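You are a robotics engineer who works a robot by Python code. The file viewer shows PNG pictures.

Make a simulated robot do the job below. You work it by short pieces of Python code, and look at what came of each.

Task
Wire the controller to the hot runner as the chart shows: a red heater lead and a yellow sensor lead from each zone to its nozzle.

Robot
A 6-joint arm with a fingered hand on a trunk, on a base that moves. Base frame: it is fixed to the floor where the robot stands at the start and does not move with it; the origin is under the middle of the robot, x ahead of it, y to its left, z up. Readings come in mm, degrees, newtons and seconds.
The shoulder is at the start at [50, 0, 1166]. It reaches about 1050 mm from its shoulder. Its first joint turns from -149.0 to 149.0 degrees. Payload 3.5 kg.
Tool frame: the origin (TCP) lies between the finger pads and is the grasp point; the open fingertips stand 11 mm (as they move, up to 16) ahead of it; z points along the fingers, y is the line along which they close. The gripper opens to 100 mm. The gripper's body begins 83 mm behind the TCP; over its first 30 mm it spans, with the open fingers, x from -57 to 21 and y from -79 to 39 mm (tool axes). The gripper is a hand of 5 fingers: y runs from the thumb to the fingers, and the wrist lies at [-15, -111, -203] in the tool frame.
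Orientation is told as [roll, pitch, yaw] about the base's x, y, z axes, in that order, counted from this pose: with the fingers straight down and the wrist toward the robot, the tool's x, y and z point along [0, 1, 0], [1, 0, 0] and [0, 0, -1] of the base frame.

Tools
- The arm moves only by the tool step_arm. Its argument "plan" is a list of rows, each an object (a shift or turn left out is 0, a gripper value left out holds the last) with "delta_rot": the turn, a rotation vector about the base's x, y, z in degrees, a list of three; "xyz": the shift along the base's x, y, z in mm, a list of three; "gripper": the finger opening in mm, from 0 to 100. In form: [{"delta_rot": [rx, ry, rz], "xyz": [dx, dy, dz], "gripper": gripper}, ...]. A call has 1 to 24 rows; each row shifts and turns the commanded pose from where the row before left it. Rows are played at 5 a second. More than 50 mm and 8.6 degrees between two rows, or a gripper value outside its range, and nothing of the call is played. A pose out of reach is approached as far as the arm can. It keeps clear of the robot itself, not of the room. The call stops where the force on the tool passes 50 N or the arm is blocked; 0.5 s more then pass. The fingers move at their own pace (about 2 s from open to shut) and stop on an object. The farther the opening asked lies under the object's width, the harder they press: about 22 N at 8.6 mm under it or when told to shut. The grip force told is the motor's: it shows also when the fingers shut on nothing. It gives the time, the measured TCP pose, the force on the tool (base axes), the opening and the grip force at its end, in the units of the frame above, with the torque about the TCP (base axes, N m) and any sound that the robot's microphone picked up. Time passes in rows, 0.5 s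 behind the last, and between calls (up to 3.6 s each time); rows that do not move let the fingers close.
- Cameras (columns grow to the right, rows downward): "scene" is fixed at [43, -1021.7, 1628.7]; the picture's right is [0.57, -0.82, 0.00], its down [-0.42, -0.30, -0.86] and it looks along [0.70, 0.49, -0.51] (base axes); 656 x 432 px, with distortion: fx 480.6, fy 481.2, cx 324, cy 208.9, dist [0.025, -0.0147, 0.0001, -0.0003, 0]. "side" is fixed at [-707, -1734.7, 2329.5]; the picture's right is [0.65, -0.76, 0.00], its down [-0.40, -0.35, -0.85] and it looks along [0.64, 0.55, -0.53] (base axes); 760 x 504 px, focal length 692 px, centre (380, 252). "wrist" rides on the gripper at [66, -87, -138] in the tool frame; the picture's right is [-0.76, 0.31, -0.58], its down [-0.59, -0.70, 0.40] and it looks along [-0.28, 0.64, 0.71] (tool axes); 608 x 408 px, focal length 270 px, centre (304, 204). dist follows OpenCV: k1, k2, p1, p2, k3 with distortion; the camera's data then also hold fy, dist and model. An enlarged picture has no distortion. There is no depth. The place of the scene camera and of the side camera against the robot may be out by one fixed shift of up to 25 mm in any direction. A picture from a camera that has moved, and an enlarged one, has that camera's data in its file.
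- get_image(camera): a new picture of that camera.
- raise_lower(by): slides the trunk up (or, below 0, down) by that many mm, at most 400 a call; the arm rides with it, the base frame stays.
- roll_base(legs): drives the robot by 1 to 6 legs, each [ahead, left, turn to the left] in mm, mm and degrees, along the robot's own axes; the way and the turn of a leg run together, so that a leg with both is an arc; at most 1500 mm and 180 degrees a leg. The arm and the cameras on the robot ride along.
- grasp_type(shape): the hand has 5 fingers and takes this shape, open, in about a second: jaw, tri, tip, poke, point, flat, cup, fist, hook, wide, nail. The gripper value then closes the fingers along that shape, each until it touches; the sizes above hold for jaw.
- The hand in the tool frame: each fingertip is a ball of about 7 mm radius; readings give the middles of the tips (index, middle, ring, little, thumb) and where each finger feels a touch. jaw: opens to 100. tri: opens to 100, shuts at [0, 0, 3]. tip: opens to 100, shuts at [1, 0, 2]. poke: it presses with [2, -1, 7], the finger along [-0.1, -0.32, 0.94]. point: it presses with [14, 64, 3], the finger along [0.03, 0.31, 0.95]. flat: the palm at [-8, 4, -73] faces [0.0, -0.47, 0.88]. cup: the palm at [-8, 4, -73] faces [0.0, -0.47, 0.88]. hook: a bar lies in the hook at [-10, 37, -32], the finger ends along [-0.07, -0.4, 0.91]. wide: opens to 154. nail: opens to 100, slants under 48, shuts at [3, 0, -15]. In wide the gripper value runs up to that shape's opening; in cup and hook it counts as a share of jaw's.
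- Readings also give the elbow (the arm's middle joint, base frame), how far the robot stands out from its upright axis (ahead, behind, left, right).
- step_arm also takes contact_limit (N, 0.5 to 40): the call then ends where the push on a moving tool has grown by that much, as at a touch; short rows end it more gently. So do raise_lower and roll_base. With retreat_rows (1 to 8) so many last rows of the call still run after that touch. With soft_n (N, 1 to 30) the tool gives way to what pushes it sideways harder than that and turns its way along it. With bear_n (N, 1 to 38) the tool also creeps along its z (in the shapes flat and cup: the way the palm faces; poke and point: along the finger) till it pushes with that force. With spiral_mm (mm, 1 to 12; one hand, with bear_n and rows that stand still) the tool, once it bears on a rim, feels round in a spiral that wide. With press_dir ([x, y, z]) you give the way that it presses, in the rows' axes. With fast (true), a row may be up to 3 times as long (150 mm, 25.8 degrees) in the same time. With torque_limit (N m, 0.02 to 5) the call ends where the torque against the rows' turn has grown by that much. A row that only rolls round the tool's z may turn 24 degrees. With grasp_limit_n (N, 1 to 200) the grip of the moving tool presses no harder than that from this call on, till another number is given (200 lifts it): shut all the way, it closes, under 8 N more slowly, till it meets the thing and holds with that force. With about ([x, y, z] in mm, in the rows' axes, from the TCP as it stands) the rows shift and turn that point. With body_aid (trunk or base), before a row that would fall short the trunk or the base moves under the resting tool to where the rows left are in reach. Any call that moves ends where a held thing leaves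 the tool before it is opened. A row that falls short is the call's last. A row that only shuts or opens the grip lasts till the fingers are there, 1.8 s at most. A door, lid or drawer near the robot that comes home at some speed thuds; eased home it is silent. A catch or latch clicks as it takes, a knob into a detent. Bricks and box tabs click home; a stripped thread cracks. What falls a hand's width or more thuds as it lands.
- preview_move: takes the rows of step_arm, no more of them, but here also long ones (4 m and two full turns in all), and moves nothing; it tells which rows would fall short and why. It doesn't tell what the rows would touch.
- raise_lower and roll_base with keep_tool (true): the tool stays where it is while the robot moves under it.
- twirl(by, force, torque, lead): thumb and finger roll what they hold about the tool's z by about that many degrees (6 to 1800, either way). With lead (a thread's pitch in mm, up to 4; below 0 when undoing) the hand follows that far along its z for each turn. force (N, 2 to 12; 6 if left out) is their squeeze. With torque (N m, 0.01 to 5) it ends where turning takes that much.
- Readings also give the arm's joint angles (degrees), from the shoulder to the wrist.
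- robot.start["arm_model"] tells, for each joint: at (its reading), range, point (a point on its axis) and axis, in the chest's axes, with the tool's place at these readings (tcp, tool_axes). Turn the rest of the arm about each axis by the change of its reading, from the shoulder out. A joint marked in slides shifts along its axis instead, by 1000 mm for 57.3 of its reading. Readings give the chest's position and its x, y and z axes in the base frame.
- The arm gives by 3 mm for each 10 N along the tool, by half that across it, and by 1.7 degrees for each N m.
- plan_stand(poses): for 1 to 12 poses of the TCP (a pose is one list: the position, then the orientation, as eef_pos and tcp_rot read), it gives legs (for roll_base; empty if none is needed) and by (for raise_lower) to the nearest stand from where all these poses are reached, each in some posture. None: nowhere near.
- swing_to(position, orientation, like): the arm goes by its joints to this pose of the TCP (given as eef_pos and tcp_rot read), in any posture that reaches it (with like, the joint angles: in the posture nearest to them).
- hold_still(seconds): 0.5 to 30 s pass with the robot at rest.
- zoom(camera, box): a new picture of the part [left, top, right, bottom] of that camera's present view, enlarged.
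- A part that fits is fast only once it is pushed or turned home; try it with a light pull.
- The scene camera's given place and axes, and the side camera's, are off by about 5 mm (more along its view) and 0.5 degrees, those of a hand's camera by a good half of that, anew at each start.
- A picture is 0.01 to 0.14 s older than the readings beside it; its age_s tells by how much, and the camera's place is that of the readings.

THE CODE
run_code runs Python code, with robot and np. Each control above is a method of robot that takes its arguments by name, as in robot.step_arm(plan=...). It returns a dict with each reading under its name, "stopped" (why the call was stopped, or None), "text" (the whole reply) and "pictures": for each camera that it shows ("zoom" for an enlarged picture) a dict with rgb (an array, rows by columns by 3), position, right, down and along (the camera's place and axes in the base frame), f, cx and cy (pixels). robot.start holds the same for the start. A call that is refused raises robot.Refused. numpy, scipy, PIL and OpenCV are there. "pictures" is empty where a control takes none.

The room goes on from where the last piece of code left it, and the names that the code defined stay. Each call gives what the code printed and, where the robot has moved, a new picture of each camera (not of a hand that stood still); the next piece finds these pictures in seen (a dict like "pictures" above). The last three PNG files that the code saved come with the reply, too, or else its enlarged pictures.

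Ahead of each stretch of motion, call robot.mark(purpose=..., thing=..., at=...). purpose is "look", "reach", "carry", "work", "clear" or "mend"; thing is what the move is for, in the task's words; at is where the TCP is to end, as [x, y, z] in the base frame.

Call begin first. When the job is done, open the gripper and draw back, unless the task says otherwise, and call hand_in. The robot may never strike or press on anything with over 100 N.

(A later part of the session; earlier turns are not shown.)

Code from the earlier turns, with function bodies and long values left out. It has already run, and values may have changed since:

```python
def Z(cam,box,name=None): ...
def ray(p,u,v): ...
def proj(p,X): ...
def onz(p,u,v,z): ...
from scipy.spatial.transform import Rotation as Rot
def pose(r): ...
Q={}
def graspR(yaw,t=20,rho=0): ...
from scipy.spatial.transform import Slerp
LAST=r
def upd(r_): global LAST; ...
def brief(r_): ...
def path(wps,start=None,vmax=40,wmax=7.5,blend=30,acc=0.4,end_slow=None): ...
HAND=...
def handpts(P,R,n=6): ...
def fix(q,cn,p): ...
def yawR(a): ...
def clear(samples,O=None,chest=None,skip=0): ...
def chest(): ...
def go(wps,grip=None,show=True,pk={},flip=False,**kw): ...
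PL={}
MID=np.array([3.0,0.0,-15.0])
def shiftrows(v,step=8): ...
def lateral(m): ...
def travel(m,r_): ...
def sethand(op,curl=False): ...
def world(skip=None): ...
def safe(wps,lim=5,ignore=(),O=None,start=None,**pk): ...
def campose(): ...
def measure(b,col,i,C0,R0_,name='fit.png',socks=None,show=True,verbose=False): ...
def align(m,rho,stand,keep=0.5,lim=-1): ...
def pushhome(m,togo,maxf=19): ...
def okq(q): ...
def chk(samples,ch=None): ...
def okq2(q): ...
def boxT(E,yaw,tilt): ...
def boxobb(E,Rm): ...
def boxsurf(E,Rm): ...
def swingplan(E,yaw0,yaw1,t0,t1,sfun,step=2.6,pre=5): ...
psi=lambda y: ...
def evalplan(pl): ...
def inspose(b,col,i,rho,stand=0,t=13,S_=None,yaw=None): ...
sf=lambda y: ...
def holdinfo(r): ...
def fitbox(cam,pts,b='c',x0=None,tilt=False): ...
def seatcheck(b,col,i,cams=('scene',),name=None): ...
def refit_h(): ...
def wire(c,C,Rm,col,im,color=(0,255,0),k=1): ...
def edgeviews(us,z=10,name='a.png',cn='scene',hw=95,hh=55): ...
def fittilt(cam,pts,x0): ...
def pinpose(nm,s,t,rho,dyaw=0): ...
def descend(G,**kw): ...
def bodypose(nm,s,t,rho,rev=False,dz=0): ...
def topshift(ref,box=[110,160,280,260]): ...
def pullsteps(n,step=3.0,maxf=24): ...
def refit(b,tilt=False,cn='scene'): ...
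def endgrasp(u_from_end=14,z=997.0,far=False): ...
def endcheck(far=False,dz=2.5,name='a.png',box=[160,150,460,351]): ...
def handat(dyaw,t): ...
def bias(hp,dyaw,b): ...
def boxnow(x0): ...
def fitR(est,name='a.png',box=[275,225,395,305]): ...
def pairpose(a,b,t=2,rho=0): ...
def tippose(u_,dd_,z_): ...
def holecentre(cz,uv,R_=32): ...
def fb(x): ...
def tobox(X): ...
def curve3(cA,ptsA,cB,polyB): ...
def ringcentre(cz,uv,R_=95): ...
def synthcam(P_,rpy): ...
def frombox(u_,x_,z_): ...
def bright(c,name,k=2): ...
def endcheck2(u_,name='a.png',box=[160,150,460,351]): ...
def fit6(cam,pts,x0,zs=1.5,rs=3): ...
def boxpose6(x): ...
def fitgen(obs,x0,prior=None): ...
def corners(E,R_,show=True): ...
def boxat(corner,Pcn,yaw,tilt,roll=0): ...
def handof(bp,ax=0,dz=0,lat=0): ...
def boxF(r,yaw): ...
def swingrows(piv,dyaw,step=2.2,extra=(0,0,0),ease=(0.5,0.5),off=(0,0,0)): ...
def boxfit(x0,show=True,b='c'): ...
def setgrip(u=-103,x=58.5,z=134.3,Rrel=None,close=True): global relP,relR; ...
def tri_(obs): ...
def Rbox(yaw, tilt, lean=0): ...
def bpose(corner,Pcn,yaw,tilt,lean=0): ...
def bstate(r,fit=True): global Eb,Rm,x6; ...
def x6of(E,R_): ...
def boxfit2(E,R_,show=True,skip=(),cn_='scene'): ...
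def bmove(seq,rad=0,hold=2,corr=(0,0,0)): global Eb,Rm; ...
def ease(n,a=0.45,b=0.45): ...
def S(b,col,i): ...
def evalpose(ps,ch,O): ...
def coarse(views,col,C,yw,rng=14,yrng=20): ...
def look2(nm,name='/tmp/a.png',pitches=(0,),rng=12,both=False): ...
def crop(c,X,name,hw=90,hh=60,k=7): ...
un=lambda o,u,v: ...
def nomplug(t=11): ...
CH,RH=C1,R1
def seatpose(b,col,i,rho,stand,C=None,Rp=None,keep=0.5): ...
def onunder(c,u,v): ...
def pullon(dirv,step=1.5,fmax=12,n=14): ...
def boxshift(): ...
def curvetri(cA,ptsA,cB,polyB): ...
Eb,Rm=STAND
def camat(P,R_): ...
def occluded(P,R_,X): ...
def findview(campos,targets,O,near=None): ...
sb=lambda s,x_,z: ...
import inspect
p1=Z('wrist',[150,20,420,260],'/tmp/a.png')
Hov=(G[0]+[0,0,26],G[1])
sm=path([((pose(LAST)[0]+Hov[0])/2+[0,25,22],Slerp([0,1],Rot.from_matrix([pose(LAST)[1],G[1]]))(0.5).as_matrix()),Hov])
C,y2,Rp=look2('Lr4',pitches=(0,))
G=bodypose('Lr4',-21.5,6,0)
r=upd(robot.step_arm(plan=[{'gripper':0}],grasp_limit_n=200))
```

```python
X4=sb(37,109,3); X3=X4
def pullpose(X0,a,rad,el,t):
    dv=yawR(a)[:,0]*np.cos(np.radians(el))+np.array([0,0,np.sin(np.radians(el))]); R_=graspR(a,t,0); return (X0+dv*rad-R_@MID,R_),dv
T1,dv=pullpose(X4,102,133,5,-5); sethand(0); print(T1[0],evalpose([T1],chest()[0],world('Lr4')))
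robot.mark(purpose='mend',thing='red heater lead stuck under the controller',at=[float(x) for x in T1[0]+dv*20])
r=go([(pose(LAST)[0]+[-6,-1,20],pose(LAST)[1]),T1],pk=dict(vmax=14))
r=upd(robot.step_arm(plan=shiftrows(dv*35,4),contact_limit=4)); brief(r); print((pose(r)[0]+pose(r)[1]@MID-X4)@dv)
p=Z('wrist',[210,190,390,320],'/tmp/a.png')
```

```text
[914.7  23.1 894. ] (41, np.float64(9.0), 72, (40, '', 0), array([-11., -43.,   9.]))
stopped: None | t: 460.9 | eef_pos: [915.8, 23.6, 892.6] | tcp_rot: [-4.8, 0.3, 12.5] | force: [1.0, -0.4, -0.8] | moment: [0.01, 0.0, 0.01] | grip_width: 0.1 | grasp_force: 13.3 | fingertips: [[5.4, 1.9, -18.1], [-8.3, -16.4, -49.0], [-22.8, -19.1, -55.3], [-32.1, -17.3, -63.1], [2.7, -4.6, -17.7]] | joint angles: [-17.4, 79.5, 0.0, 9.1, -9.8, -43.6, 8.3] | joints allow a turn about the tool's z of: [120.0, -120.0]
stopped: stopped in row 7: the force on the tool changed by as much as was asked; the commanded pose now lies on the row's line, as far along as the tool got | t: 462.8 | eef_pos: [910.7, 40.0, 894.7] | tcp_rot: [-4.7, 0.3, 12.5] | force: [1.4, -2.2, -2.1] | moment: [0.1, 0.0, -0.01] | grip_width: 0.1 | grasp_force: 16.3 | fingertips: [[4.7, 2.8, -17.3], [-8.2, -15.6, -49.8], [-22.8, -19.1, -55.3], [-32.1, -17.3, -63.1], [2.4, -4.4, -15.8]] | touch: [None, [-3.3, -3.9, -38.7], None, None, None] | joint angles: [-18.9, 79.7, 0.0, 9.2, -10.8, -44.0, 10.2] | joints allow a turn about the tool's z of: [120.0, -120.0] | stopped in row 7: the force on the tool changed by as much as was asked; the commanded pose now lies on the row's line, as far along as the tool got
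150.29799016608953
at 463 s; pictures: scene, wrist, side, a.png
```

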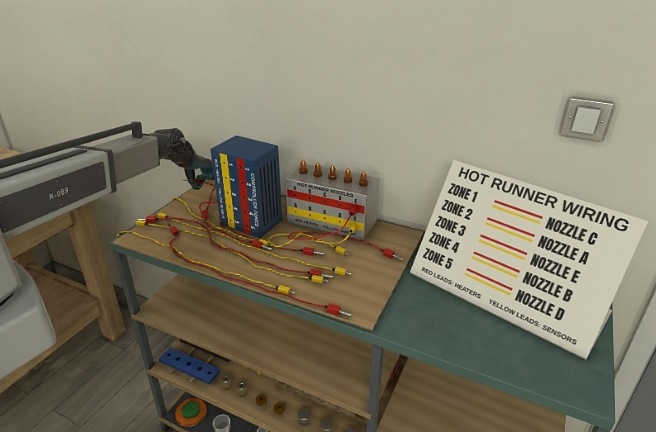

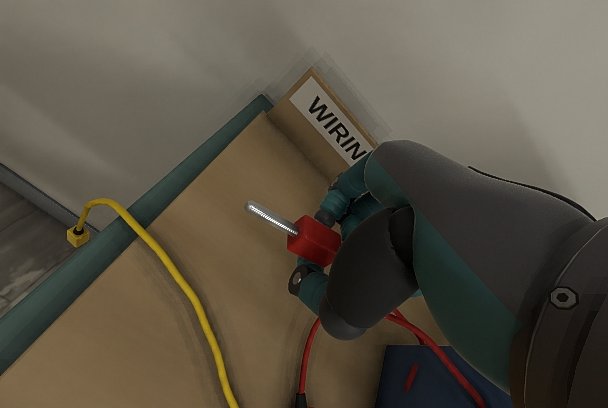

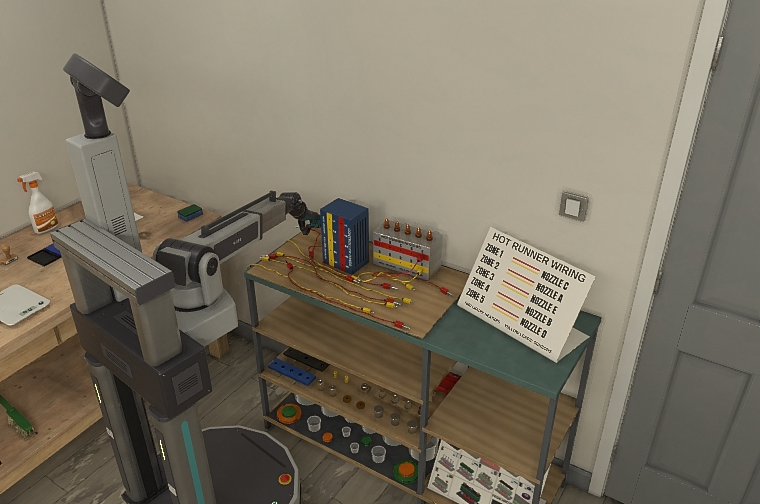

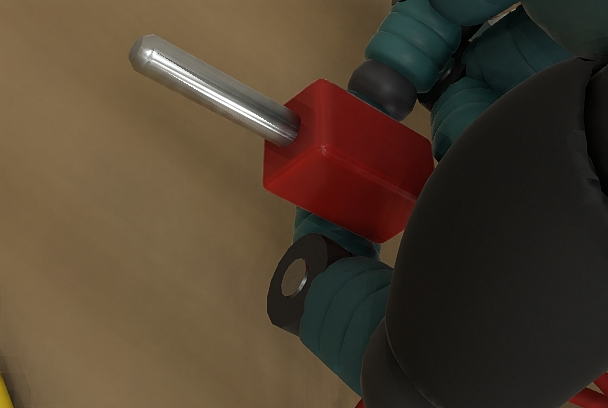

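```python
o=pullon(dv,step=1.5,fmax=10,n=8)
p=Z('wrist',[210,190,390,320],'/tmp/a.png'); p=Z('wrist',[360,300,520,408],'/tmp/b.png')
```

```text
0 150.5 3.8 [ 0.8 -3.6 -1.3] tips [4.7, 2.8, -17.3] [2.4, -4.4, -15.8] 21.6 None None
1 151.2 4.5 [ 1.8 -4.1 -1. ] tips [4.7, 2.8, -17.3] [2.4, -4.4, -15.8] 22.6 None None
2 152.1 5.8 [ 1.7 -5.5 -0.6] tips [4.7, 2.8, -17.3] [2.4, -4.4, -15.8] 22.4 None None
3 153.2 8.1 [ 2.1 -7.7 -1.9] tips [4.7, 2.8, -17.3] [2.4, -4.4, -15.8] 21.9 None None
4 154.4 9.6 [ 1.5 -9.4 -1.6] tips [4.7, 2.8, -17.3] [2.4, -4.4, -15.8] 22.4 None None
5 156.0 10.3 [ 3.6 -9.6 -2.2] tips [4.7, 2.8, -17.3] [2.4, -4.4, -15.8] 22.6 None None
at 468 s; pictures: scene, wrist, side, a.png, b.png
```

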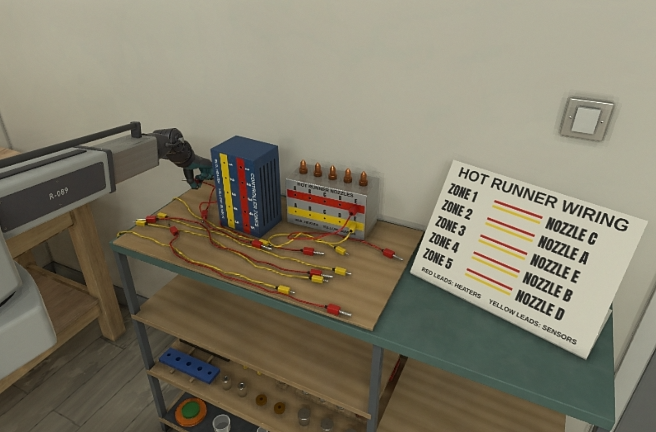

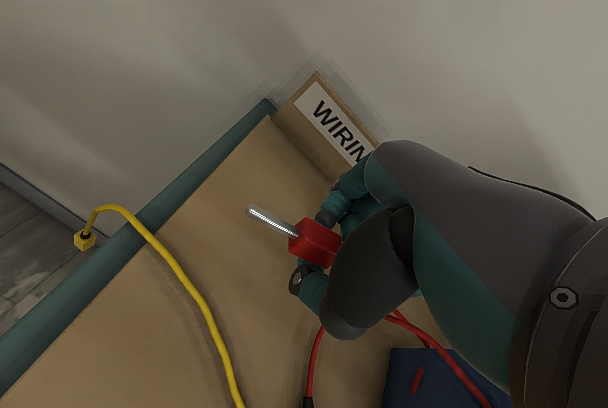

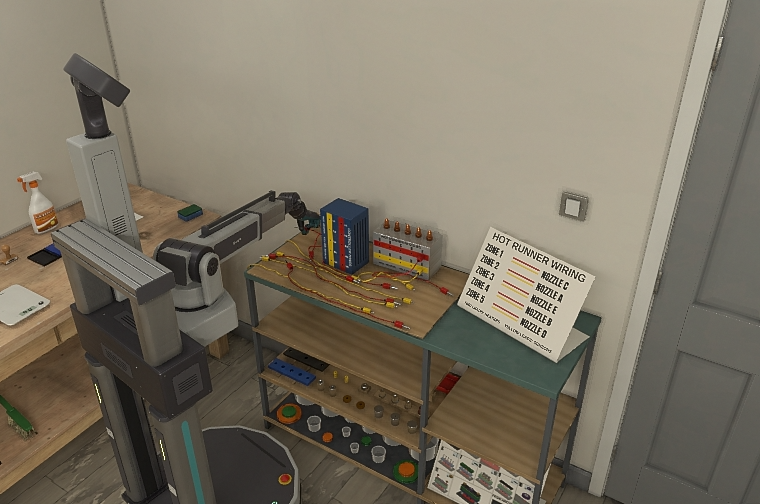

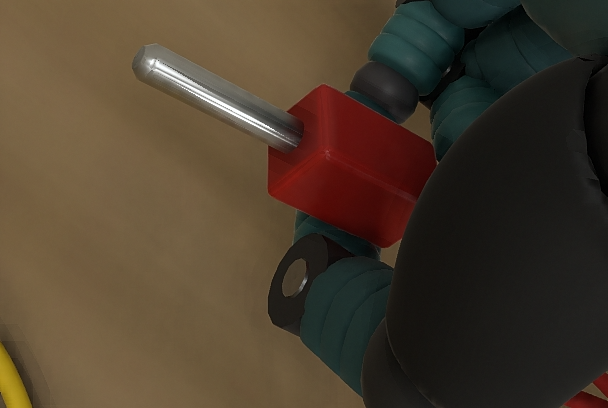

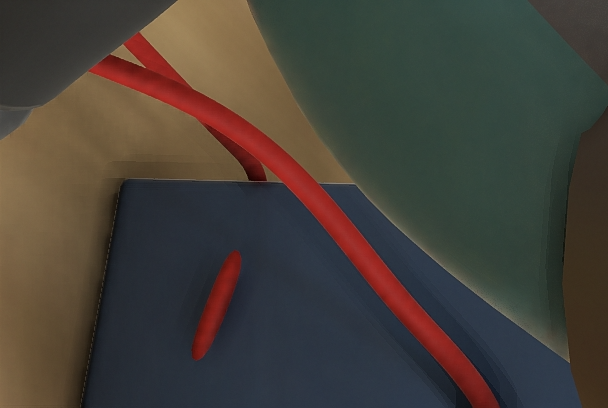

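```python
o=pullon(dv,step=2.0,fmax=22,n=12)
p=Z('wrist',[210,190,390,320],'/tmp/a.png'); p=Z('wrist',[360,300,520,408],'/tmp/b.png'); print(LAST.get('touch'))
```

```text
0 157.0 12.9 [  3.4 -12.3  -2.5] tips [4.7, 2.8, -17.3] [2.4, -4.4, -15.8] 22.6 None None
1 157.6 15.4 [  4.4 -14.6  -3. ] tips [4.7, 2.8, -17.3] [2.4, -4.4, -15.8] 22.7 None None
2 160.0 18.1 [  4.4 -17.2  -4.5] tips [4.7, 2.8, -17.3] [2.4, -4.4, -15.8] 22.0 None None
3 160.1 20.1 [  5.9 -19.   -4. ] tips [5.1, 1.7, -16.5] [2.4, -4.4, -15.8] 22.3 None None
4 168.3 7.6 [ 2.3 -7.2 -1. ] tips [5.0, 1.6, -15.9] [2.1, -4.8, -15.3] 21.6 None None
[None, [-7.6, 0.1, -33.4], None, None, [-1.5, -19.2, -25.4]]
at 471 s; pictures: scene, wrist, side, a.png, b.png
```

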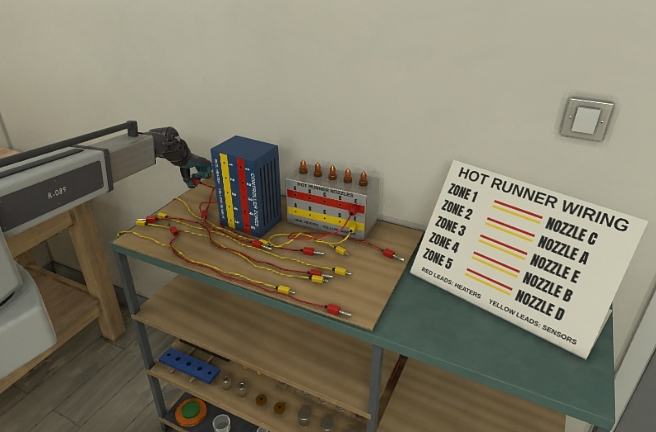

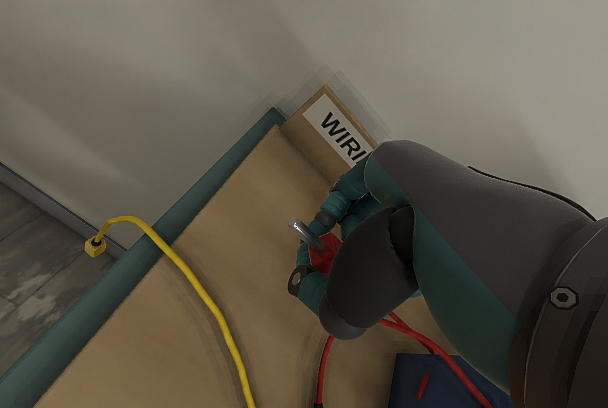

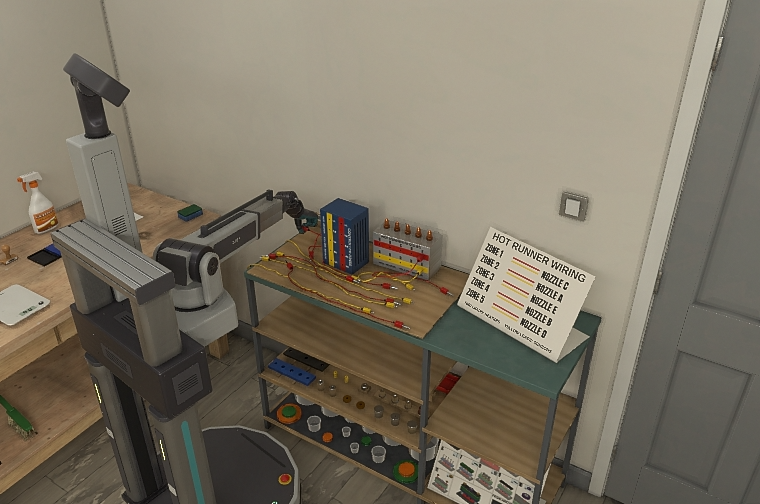

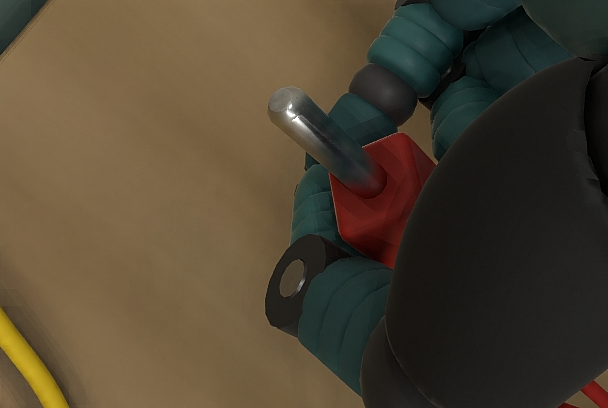

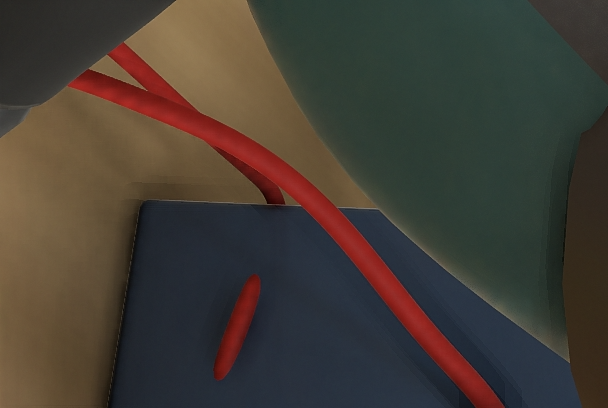

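```python
o=pullon(dv,step=2.2,fmax=25,n=10)
p=Z('wrist',[210,190,390,320],'/tmp/a.png'); p=Z('wrist',[360,300,520,408],'/tmp/b.png'); print(LAST.get('touch'))
```

```text
0 169.2 9.8 [ 3.4 -9.1 -2.2] tips [5.0, 1.6, -15.9] [2.1, -4.4, -15.4] 21.7 None None
1 172.2 5.9 [ 1.2 -5.7 -1.3] tips [5.0, 1.6, -15.9] [2.1, -4.4, -15.4] 22.0 None None
2 174.8 6.3 [ 1.6 -6.  -1.3] tips [5.0, 1.6, -15.9] [2.1, -4.4, -15.4] 22.1 None None
3 175.3 5.8 [ 0.9 -5.7 -0.5] tips [5.0, 1.6, -15.9] [2.1, -4.4, -15.4] 22.2 None None
4 176.9 5.9 [ 1.9 -5.5 -1.5] tips [5.0, 1.6, -15.9] [2.1, -4.4, -15.4] 22.1 None None
5 180.1 7.8 [ 1.6 -7.5 -1.3] tips [5.0, 1.6, -15.9] [2.1, -4.4, -15.4] 22.1 None None
6 183.1 -0.3 [ 0.1  0.3 -0.1] tips [5.4, 2.8, -17.3] [2.1, -4.4, -15.4] 10.3 None None
None
at 479 s; pictures: scene, wrist, side, a.png, b.png
```

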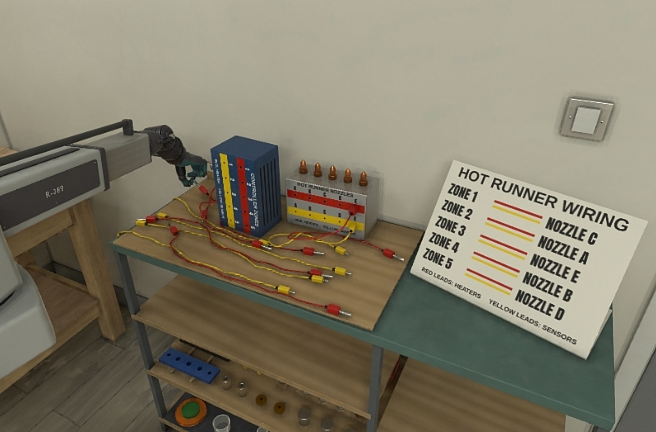

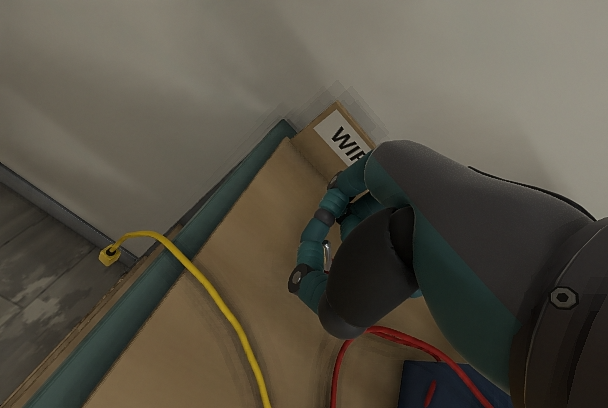

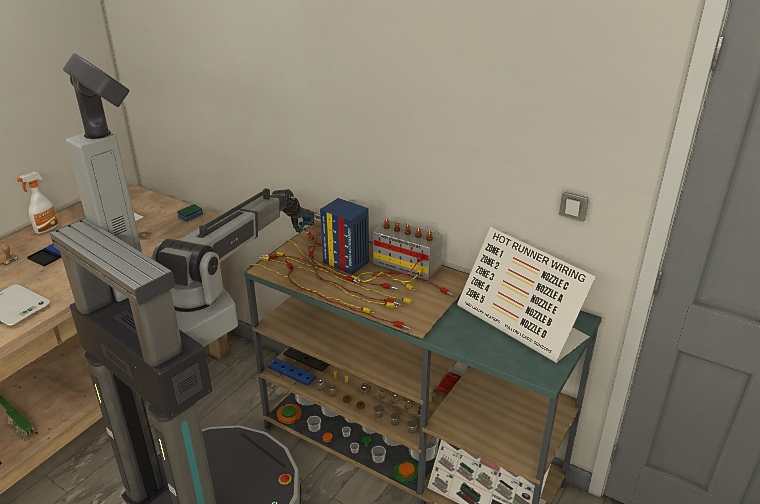

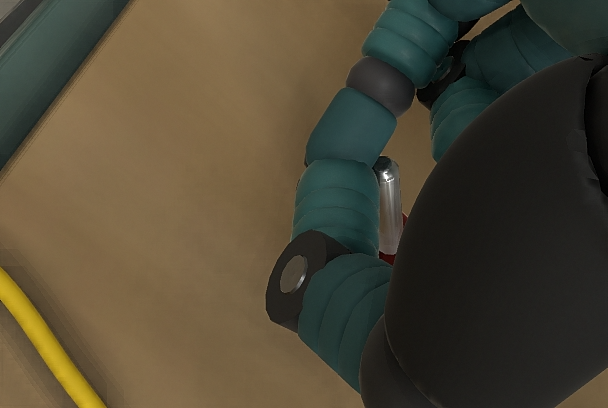

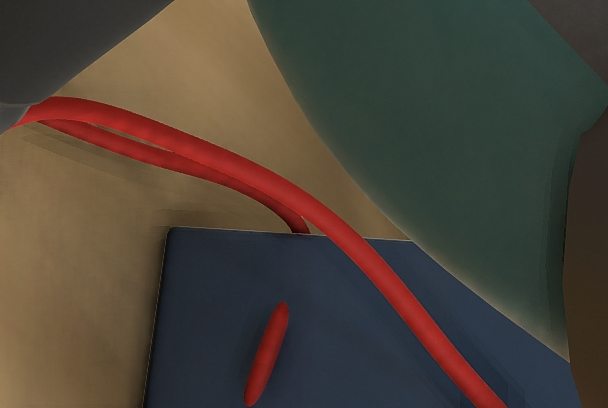

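```python
p2=Z('scene',[150,165,260,240],'/tmp/a.png')
p3=Z('side',[275,210,355,265],'/tmp/b.png')
p4=Z('wrist',[260,240,520,408],'/tmp/c.png')
print({k:v for k,v in Q.items()}, CH, RH)
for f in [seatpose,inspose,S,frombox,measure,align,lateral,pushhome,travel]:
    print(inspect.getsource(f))
```

```text
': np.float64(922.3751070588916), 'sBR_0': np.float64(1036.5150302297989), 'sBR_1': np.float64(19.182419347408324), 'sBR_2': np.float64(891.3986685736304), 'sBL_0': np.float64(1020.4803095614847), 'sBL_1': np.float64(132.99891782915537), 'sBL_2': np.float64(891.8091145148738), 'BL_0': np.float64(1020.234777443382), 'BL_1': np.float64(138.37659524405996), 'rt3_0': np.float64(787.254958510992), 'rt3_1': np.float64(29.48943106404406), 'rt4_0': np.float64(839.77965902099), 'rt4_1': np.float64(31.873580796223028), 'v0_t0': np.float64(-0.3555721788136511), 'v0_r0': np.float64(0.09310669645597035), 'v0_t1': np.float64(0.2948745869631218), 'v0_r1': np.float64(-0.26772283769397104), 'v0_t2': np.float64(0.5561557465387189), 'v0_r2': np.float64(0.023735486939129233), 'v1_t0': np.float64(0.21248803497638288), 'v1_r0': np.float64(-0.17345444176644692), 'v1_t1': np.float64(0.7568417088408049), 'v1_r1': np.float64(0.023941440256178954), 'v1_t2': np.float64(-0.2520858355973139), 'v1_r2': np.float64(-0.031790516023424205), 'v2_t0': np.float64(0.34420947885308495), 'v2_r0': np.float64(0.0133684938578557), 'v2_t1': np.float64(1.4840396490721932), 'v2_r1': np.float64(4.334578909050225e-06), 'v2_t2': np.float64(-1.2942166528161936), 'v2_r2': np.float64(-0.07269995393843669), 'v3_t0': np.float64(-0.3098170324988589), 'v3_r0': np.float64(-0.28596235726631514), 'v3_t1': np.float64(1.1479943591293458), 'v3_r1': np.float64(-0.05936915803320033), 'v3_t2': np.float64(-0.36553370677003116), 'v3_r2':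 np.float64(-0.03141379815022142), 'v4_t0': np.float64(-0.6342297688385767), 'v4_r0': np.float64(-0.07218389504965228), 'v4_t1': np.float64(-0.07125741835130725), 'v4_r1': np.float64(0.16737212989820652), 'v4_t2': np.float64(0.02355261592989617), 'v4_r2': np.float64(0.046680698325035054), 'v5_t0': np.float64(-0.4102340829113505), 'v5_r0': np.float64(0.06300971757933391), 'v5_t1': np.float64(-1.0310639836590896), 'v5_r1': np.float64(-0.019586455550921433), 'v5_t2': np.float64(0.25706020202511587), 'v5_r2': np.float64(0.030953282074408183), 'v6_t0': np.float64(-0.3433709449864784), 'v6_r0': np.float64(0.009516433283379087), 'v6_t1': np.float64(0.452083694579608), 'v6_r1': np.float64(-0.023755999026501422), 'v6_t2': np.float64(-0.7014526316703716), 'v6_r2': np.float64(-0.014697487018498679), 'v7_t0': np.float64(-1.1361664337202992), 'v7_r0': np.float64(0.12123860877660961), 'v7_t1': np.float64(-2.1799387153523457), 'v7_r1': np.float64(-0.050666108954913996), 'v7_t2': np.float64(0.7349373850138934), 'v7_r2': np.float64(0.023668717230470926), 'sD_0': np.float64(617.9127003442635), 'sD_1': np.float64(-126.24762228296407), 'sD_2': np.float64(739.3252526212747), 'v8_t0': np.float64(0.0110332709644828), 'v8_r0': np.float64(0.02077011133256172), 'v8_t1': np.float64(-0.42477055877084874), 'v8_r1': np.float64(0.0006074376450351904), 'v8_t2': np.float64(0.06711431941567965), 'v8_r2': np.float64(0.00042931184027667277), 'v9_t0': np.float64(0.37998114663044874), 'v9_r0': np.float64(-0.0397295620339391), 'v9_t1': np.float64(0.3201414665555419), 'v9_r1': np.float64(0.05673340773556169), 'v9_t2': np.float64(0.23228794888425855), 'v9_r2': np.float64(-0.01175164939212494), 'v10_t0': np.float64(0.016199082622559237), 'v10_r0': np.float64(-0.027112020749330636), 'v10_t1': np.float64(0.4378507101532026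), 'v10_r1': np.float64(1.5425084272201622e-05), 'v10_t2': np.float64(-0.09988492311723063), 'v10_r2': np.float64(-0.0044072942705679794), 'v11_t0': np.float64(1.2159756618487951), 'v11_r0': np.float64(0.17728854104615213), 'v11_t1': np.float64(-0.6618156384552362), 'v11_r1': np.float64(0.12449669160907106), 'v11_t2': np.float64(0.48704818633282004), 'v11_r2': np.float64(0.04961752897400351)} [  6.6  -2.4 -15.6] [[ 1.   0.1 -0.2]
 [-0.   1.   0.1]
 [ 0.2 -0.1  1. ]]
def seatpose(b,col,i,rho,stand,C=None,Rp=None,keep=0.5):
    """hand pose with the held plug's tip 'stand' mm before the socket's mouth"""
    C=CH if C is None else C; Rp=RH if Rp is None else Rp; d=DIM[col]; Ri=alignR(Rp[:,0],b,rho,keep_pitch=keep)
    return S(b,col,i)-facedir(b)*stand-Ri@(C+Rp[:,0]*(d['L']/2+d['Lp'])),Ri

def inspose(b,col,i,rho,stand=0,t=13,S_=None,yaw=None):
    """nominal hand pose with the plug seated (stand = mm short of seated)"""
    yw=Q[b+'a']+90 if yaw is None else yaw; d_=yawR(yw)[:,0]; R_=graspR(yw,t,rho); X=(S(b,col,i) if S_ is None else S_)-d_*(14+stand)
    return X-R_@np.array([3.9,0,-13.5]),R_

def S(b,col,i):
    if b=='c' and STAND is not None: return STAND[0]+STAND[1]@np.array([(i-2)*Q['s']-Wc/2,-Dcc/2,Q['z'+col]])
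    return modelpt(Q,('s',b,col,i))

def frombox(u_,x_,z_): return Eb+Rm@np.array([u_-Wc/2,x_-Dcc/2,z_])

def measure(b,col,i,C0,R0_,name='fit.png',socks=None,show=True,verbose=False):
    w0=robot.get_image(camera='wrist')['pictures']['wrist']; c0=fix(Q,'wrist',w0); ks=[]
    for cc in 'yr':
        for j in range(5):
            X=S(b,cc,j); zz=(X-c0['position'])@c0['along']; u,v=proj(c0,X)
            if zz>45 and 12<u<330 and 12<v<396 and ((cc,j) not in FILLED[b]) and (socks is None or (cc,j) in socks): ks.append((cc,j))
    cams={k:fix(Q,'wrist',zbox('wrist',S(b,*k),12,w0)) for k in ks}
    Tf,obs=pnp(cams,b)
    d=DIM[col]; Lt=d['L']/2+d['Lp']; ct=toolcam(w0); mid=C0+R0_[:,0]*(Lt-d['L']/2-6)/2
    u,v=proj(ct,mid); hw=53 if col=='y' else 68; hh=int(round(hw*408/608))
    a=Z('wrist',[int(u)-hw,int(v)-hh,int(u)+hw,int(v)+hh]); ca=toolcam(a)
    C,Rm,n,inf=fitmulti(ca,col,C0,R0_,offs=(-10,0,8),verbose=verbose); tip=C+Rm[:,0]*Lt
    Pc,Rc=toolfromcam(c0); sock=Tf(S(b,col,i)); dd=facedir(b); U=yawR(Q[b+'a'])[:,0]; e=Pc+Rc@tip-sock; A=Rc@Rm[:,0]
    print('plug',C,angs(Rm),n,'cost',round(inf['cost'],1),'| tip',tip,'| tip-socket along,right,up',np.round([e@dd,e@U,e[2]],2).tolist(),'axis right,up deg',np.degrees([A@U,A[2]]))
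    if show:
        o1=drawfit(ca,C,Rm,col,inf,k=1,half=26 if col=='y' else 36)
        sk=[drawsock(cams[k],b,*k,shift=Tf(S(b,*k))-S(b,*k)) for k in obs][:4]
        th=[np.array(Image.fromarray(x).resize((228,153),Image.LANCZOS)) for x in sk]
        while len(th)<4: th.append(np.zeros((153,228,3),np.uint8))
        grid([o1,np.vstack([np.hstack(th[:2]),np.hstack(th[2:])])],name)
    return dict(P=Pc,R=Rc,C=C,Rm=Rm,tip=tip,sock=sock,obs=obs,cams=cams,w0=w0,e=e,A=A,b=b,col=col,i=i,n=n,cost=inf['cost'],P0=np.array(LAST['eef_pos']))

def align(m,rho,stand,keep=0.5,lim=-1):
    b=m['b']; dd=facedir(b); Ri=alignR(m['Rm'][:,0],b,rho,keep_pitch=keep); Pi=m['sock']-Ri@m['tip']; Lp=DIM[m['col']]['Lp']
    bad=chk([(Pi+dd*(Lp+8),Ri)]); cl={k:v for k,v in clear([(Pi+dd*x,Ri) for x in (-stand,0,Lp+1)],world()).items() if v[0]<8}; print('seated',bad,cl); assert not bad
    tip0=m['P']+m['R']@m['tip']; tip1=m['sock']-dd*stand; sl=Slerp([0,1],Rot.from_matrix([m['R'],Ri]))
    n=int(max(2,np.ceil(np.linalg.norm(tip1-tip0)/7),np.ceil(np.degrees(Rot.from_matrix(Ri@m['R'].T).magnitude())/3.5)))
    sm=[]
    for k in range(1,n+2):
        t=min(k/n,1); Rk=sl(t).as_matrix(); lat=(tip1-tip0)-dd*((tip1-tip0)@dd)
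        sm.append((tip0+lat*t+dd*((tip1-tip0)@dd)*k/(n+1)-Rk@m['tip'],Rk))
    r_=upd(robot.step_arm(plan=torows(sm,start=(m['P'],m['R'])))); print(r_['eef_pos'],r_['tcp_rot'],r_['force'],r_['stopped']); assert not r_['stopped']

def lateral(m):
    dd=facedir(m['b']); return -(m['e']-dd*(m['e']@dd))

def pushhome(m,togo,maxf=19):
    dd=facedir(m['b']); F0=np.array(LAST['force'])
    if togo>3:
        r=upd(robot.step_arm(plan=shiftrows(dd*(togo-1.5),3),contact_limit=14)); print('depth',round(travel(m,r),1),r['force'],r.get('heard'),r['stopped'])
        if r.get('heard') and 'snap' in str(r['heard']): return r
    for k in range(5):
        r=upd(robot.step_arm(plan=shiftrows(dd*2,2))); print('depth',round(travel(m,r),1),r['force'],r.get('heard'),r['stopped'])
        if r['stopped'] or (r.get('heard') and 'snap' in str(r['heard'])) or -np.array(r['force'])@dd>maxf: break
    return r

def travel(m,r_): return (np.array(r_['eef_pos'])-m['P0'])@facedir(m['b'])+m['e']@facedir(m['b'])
at 479 s; pictures: a.png, b.png, c.png
```

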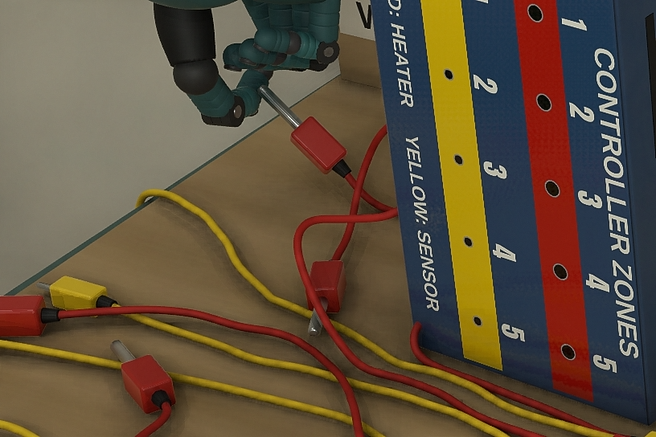

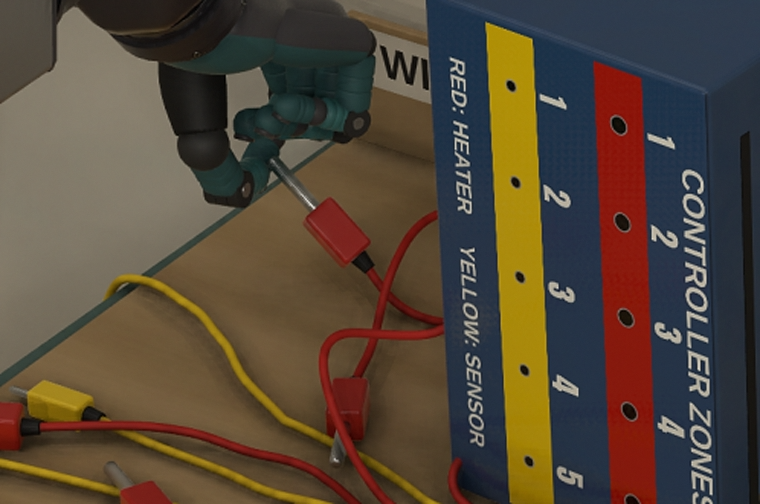

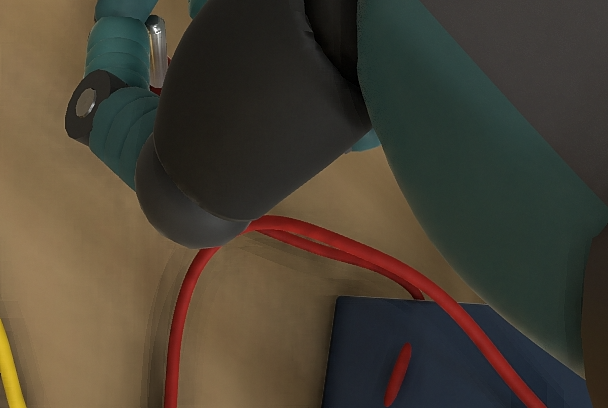

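```python
def curve3d(cA,pa,cB,pb):
    pb=np.array(pb,float); s_=np.r_[0,np.cumsum(np.linalg.norm(np.diff(pb,axis=0),axis=1))]; ss=np.linspace(0,s_[-1],400); B=np.stack([np.interp(ss,s_,pb[:,i]) for i in (0,1)],1); out=[]
    for u,v in pa:
        o,d=ray(cA,u,v); ts=np.arange(60,1500,0.5); X=o+ts[:,None]*d/np.linalg.norm(d); ok=(X[:,2]>855)&(X[:,2]<1000); X=X[ok]; uv=proj(cB,X)
        D=np.linalg.norm(uv[:,None]-B[None],axis=2); dm=D.min(1); c=[i for i in range(len(dm)) if dm[i]<6 and dm[i]==dm[max(0,i-25):i+26].min()]
        out.append([(X[i].round(),int(D[i].argmin())) for i in c]); print((u,v),out[-1])
    return out
cw1=fix(Q,'wrist',p1); cs1=fix(Q,'scene',p2)
print('right part'); curve3d(cw1,[(389,168),(389,230),(383,275),(368,296),(348,290),(341,260),(338,210)],cs1,[(398,213),(370,217),(335,218),(308,222),(298,240),(303,275),(318,310),(335,345),(370,372),(420,395)])
print('left part'); curve3d(cw1,[(287,88),(280,130),(255,180),(220,235),(190,290),(173,330),(200,338),(248,332)],cs1,[(387,127),(370,155),(360,185),(354,210),(347,238),(337,258)])
```

```text
right part
(389, 168) [(array([ 836., -109.,  936.]), 0)]
(389, 230) [(array([825., -81., 928.]), 69), (array([ 782., -122.,  887.]), 297)]
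(383, 275) [(array([818., -61., 920.]), 118), (array([802., -73., 904.]), 181)]
(368, 296) [(array([817., -52., 910.]), 138)]
(348, 290) [(array([832., -48., 912.]), 106), (array([811., -65., 887.]), 204)]
(341, 260) [(array([841., -60., 914.]), 70), (array([803., -96., 866.]), 296)]
(338, 210) [(array([851., -82., 918.]), 14), (array([ 806., -138.,  859.]), 390)]
left part
(287, 88) []
(280, 130) []
(255, 180) []
(220, 235) []
(190, 290) [(array([908., -15., 911.]), 53)]
(173, 330) [(array([902.,  -6., 890.]), 162)]
(200, 338) [(array([882., -13., 870.]), 314)]
(248, 332) []
at 479 s; pictures: none, as the robot has not moved
```

```python
sethand(26); ch=chest()[0]
PL.pop('Lr4',None)
O=world('Lr3')
arch=np.array([(836,-109,936),(825,-81,928),(818,-61,920),(817,-52,910),(811,-65,887),(803,-96,866)],float)
def archclear(P_,R_):
    X,rs=handpts(P_,R_); A=np.vstack([np.linspace(arch[i],arch[i+1],6) for i in range(len(arch)-1)]); D=np.linalg.norm(X[:,None]-A[None],axis=2)-rs[:,None]-2.2; j=np.unravel_index(D.argmin(),D.shape); return round(D.min(),1),j[0]//6
for t in (-15,-8,0,8):
  for rho in (-10,0,10):
    G=bodypose('Lr3',-2,t,rho,rev=True); print(t,rho,G[0].round(),evalpose([G],ch,O),archclear(*G))
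print(HAND)
```

```text
-15 -10 [839. -43. 856.] (33, np.float64(8.6), 33, (-0.6, 'board', 0), array([-50., -82.,  84.])) (np.float64(-8.5), np.int64(10))
-15 0 [838. -41. 855.] (34, np.float64(8.5), 34, (1.3, 'board', 3), array([-40., -81.,  78.])) (np.float64(-7.0), np.int64(9))
-15 10 [836. -40. 856.] (33, np.float64(8.1), 33, (-1.0, 'board', 3), array([-30., -82.,  71.])) (np.float64(-7.8), np.int64(9))
-8 -10 [841. -42. 856.] (36, np.float64(9.1), 39, (-0.6, 'board', 0), array([-49., -76.,  88.])) (np.float64(-5.5), np.int64(10))
-8 0 [839. -40. 854.] (38, np.float64(9.3), 40, (1.3, 'board', 3), array([-39., -75.,  81.])) (np.float64(-9.3), np.int64(10))
-8 10 [838. -39. 856.] (38, np.float64(9.4), 38, (-0.9, 'board', 3), array([-29., -77.,  74.])) (np.float64(-8.8), np.int64(10))
0 -10 [842. -41. 855.] (35, np.float64(7.7), 46, (-0.7, 'board', 0), array([-50., -69.,  93.])) (np.float64(-4.1), np.int64(8))
0 0 [841. -39. 854.] (37, np.float64(7.9), 47, (1.4, 'board', 3), array([-38., -68.,  86.])) (np.float64(-4.8), np.int64(9))
0 10 [839. -37. 855.] (39, np.float64(8.2), 46, (-0.9, 'board', 3), array([-27., -69.,  78.])) (np.float64(-9.9), np.int64(13))
8 -10 [844. -40. 855.] (34, np.float64(6.4), 54, (-0.7, 'board', 0), array([-51., -61.,  99.])) (np.float64(-9.7), np.int64(8))
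8 0 [842. -38. 853.] (36, np.float64(6.6), 54, (1.4, 'board', 3), array([-38., -61.,  91.])) (np.float64(-7.9), np.int64(8))
8 10 [841. -36. 855.] (38, np.float64(6.9), 53, (-0.8, 'board', 3), array([-26., -62.,  82.])) (np.float64(-5.8), np.int64(12))
[((2.5, -20.0, -14.5), (1, -47.0, -26), 6.5), ((-1, -47.0, -26), (-1, -42.0, -50), 9.5), ((-1, -42.0, -50), (0, -35, -95), 15), ((3.3, 20.0, -14.3), (5, 42.0, -44), 6.5), ((5, 42.0, -44), (6, 24, -80), 9), ((-8.5, -12, -32), (-11, 25, -37), 8), ((-11, 25, -37), (-11, 27, -82), 9.5), ((-24, -17, -41), (-29, 24, -38), 8), ((-29, 24, -38), (-28, 25, -82), 9.5), ((-33, -16, -49), (-46, 18, -41.5), 8), ((-46, 18, -41.5), (-46, 18, -80), 9.5), ((6, 22, -85), (3, -55, -135), 15), ((-20, 22, -88), (-15, -55, -135), 16), ((-43, 15, -85), (-35, -55, -135), 15), ((-15, -68, -146), (-15, -80, -162), 38), ((-15, -111, -203), (-15, -111, -204), 55), ((69, -92, -148), (69, -93, -149), 16)]
at 479 s; pictures: none, as the robot has not moved
```

```python
G=bodypose('Lr3',-2,-4,0,rev=True); Hov=(G[0]+[0,0,42],G[1]); P0_,R0_=pose(LAST)
W=[(P0_+dv*18+[0,0,-2],R0_),(P0_+dv*10+[-25,0,30],Slerp([0,1],Rot.from_matrix([R0_,G[1]]))(0.3).as_matrix()),(Hov[0]+[5,25,18],G[1]),Hov]
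safe(W,blend=12,vmax=25)
robot.mark(purpose='reach',thing='short end of the stuck red heater lead (zone 4)',at=[float(x) for x in G[0]])
r=go(W,grip=26,pk=dict(blend=12,vmax=25))
C,y2,Rp=look2('Lr3',pitches=(0,8,-8))
```

```text
rows 13 [] {}
stopped: None | t: 482.8 | eef_pos: [838.1, -39.3, 896.6] | tcp_rot: [-3.9, -0.3, -51.2] | force: [1.0, -0.2, 0.8] | moment: [-0.01, 0.02, 0.01] | grip_width: 27.2 | grasp_force: 0.1 | fingertips: [[3.1, 20.9, -14.0], [-7.7, -10.9, -31.7], [-24.0, -17.6, -41.2], [-33.9, -15.8, -48.8], [2.4, -20.5, -15.3]] | joint angles: [-22.7, 79.3, 0.0, 7.9, -38.2, -74.8, 81.4] | joints allow a turn about the tool's z of: [70.0, -210.0]
0 [840.1 -39.5 868.3] [   0.3 -140.8   -0.5] [(401, 11)] 27.2
8 [840.1 -39.2 868.7] [   0.2 -140.6   -1. ] [(401, 11)] 38.5
-8 [840.1 -38.8 869.4] [  -1.9 -139.7   -0.6] [(399, 4)] 25.4
Lr3 was [841.4 -38.6] -141.1 now [840.1 -39.5 868.3] pitch,yaw,roll [   0.3 -140.8   -0.5] [(401, 11)] 27.2
at 483 s; pictures: scene, wrist, side, a.png
```

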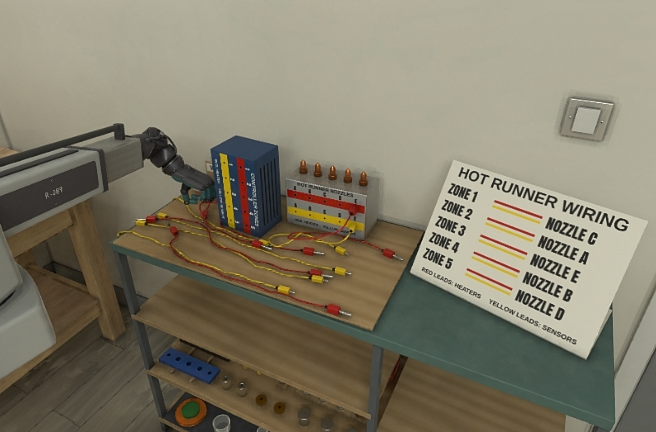

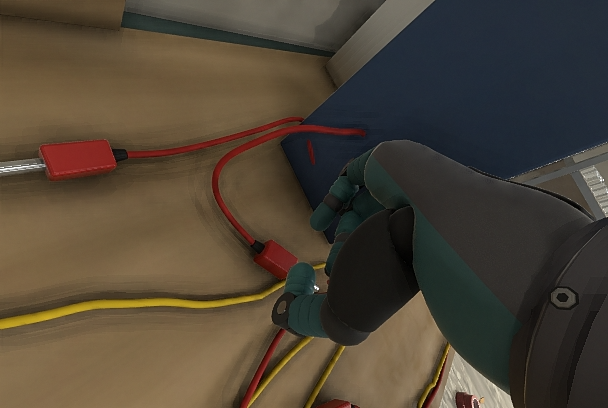

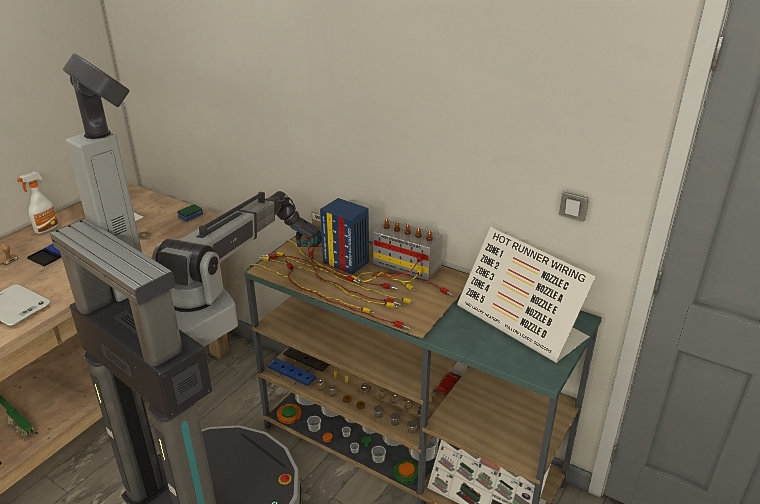

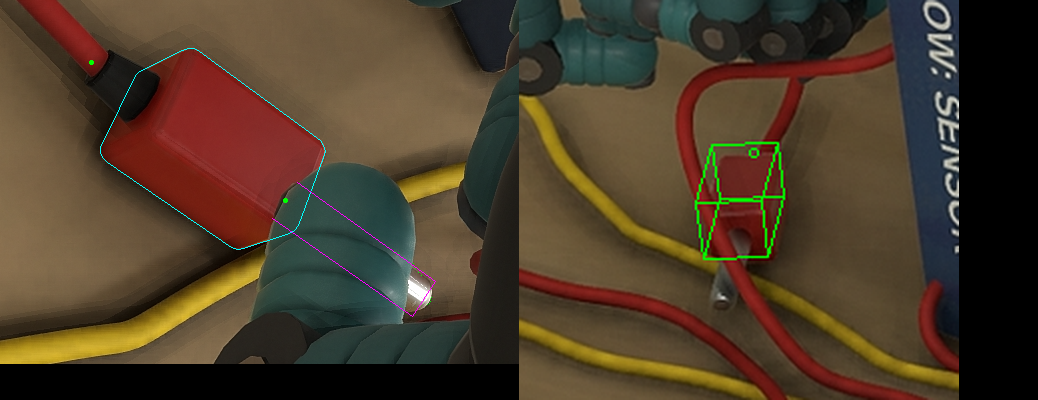

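```python
PL['Lr3']=(C,y2)
pw=Z('wrist',[180,95,420,280],'/tmp/a.png'); cw2=fix(Q,'wrist',pw)
pw3=Z('wrist',[265,100,385,180],'/tmp/b.png'); cw3=fix(Q,'wrist',pw3)
w0=fix(Q,'wrist',robot.get_image(camera='wrist')['pictures']['wrist']); print(onz(w0,80,159,868+4))
print(pw['rgb'].shape)
```

```text
[925.9  57.  872. ]
(408, 608, 3)
at 483 s; pictures: a.png, b.png
```

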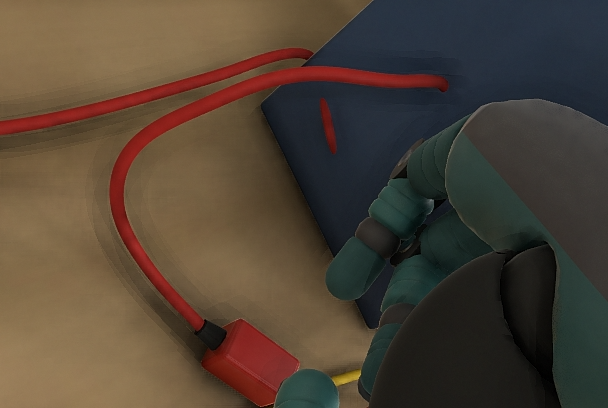

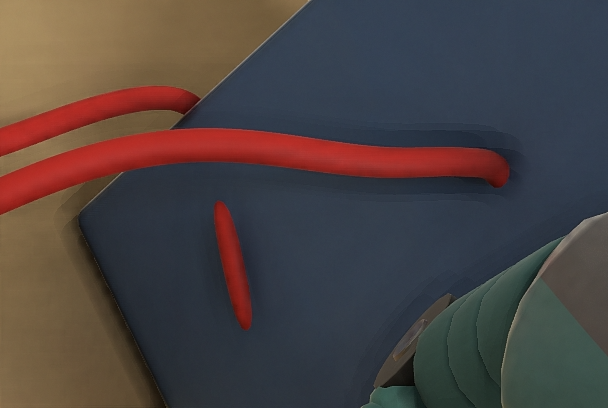

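```python
from scipy.optimize import least_squares
from scipy.interpolate import splprep, splev
A_=np.array([(287,87),(286,100),(280,128),(268,158),(255,180),(238,207),(220,236),(205,263),(190,291),(178,315),(172,332),(178,340),(200,338),(225,335),(250,332)],float)
B_=np.array([(444,83),(430,81),(400,80),(370,78),(340,75),(310,74),(280,77),(250,86),(215,101),(180,116),(150,131),(130,152),(119,180),(117,205),(127,238),(145,266),(172,298),(200,327)],float)
def dense(p,n=500):
    tck,_=splprep(p.T,s=len(p)*0.3); return np.array(splev(np.linspace(0,1,n),tck)).T
Ad,Bd=dense(A_),dense(B_); out=[]
for u,v in Bd[::12].tolist()+[Bd[-1].tolist()]:
    o,d=ray(cw2,u,v); ts=np.arange(80,330,0.2); X=o+ts[:,None]*d/np.linalg.norm(d); ok=(X[:,2]>858)&((X-Eb)@Rm[:,2]<3); X=X[ok]
    D=np.linalg.norm(proj(cw1,X)[:,None]-Ad[None],axis=2); i=D.min(1).argmin(); out.append(np.r_[X[i],D[i].min(),D[i].argmin()])
out=np.array(out); print(out.round(1)); print(np.linalg.norm(np.diff(out[:,:3],axis=0),axis=1).sum())
print('exit',onunder(cw3,497,183),onunder(cw3,497,165),'graze',onunder(cw3,221,202)[1],onunder(cw3,247,330)[1])
```

```text
[[ 903.  -101.1  941.5    0.3    0. ]
 [ 902.6  -91.3  942.4    0.1   23. ]
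 [ 902.6  -83.6  942.6    0.1   43. ]
 [ 902.7  -76.9  942.4    0.    62. ]
 [ 903.1  -71.   941.8    0.3   80. ]
 [ 903.6  -65.7  941.2    0.2   96. ]
 [ 904.3  -60.9  940.4    0.2  112. ]
 [ 905.   -56.1  939.6    0.1  128. ]
 [ 905.8  -51.8  938.7    0.1  143. ]
 [ 906.6  -47.7  937.6    0.2  158. ]
 [ 907.2  -43.8  936.5    0.1  173. ]
 [ 907.8  -40.3  935.     0.1  187. ]
 [ 908.3  -37.2  933.3    0.3  201. ]
 [ 908.7  -34.2  931.4    0.2  215. ]
 [ 908.9  -31.3  929.3    0.1  229. ]
 [ 909.1  -28.7  927.     0.2  243. ]
 [ 909.1  -26.1  924.7    0.3  256. ]
 [ 909.1  -23.6  922.2    0.2  270. ]
 [ 908.9  -21.1  919.8    0.3  283. ]
 [ 908.7  -18.5  917.4    0.2  297. ]
 [ 908.4  -15.9  915.1    0.1  310. ]
 [ 908.1  -13.4  912.6    0.1  323. ]
 [ 897.4    3.4  929.3    0.1  469. ]
 [ 899.2    2.5  923.1    0.3  448. ]
 [ 900.     2.5  918.2    0.2  436. ]
 [ 906.4   -5.3  901.3    0.3  366. ]
 [ 900.6    1.9  907.5    0.2  418. ]
 [ 903.8   -3.7  893.8    0.1  381. ]
 [ 900.3   -1.5  893.4    0.   399. ]
 [ 899.    -3.4  886.8    1.2  395. ]
 [ 897.1   -5.2  881.3    1.2  395. ]
 [ 894.7   -7.1  876.5    0.1  397. ]
 [ 891.1   -7.7  875.4    0.1  408. ]
 [ 887.9   -9.3  873.2    0.2  416. ]
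 [ 884.6  -11.4  871.1    0.1  423. ]
 [ 881.3  -13.7  869.     0.2  430. ]
 [ 877.9  -16.1  867.4    0.   438. ]
 [ 874.4  -18.5  866.     0.3  446. ]
 [ 870.7  -20.3  865.9    0.2  457. ]
 [ 866.   -18.4  872.1    0.   483. ]
 [ 862.4  -20.5  871.7    0.3  492. ]
 [ 859.   -23.6  869.9    0.6  497. ]
 [ 857.   -25.7  868.4    0.4  499. ]]
254.07095163267076
exit (array([ 901.8, -103.2,  939. ]), array([78.8, 69.5])) (array([ 904. , -103. ,  940.3]), array([80.1, 71.7])) graze [31.6 94.6] [24.3 73.2]
at 483 s; pictures: none, as the robot has not moved
```

```python
G=bodypose('Lr3',-3,-4,0,rev=True)
r=descend(G,contact_limit=6)
Pc,Rc,Pn,Rn=campose(); print((Pc-G[0]).round(1))
p=Z('wrist',[210,190,390,320],'/tmp/a.png'); p=Z('scene',[170,175,250,230],'/tmp/b.png')
```

```text
down [841.2, -39.1, 856.2] [1.2, -1.3, 2.5] None None
[2.7 0.5 0.2]
at 485 s; pictures: scene, wrist, side, a.png, b.png
```

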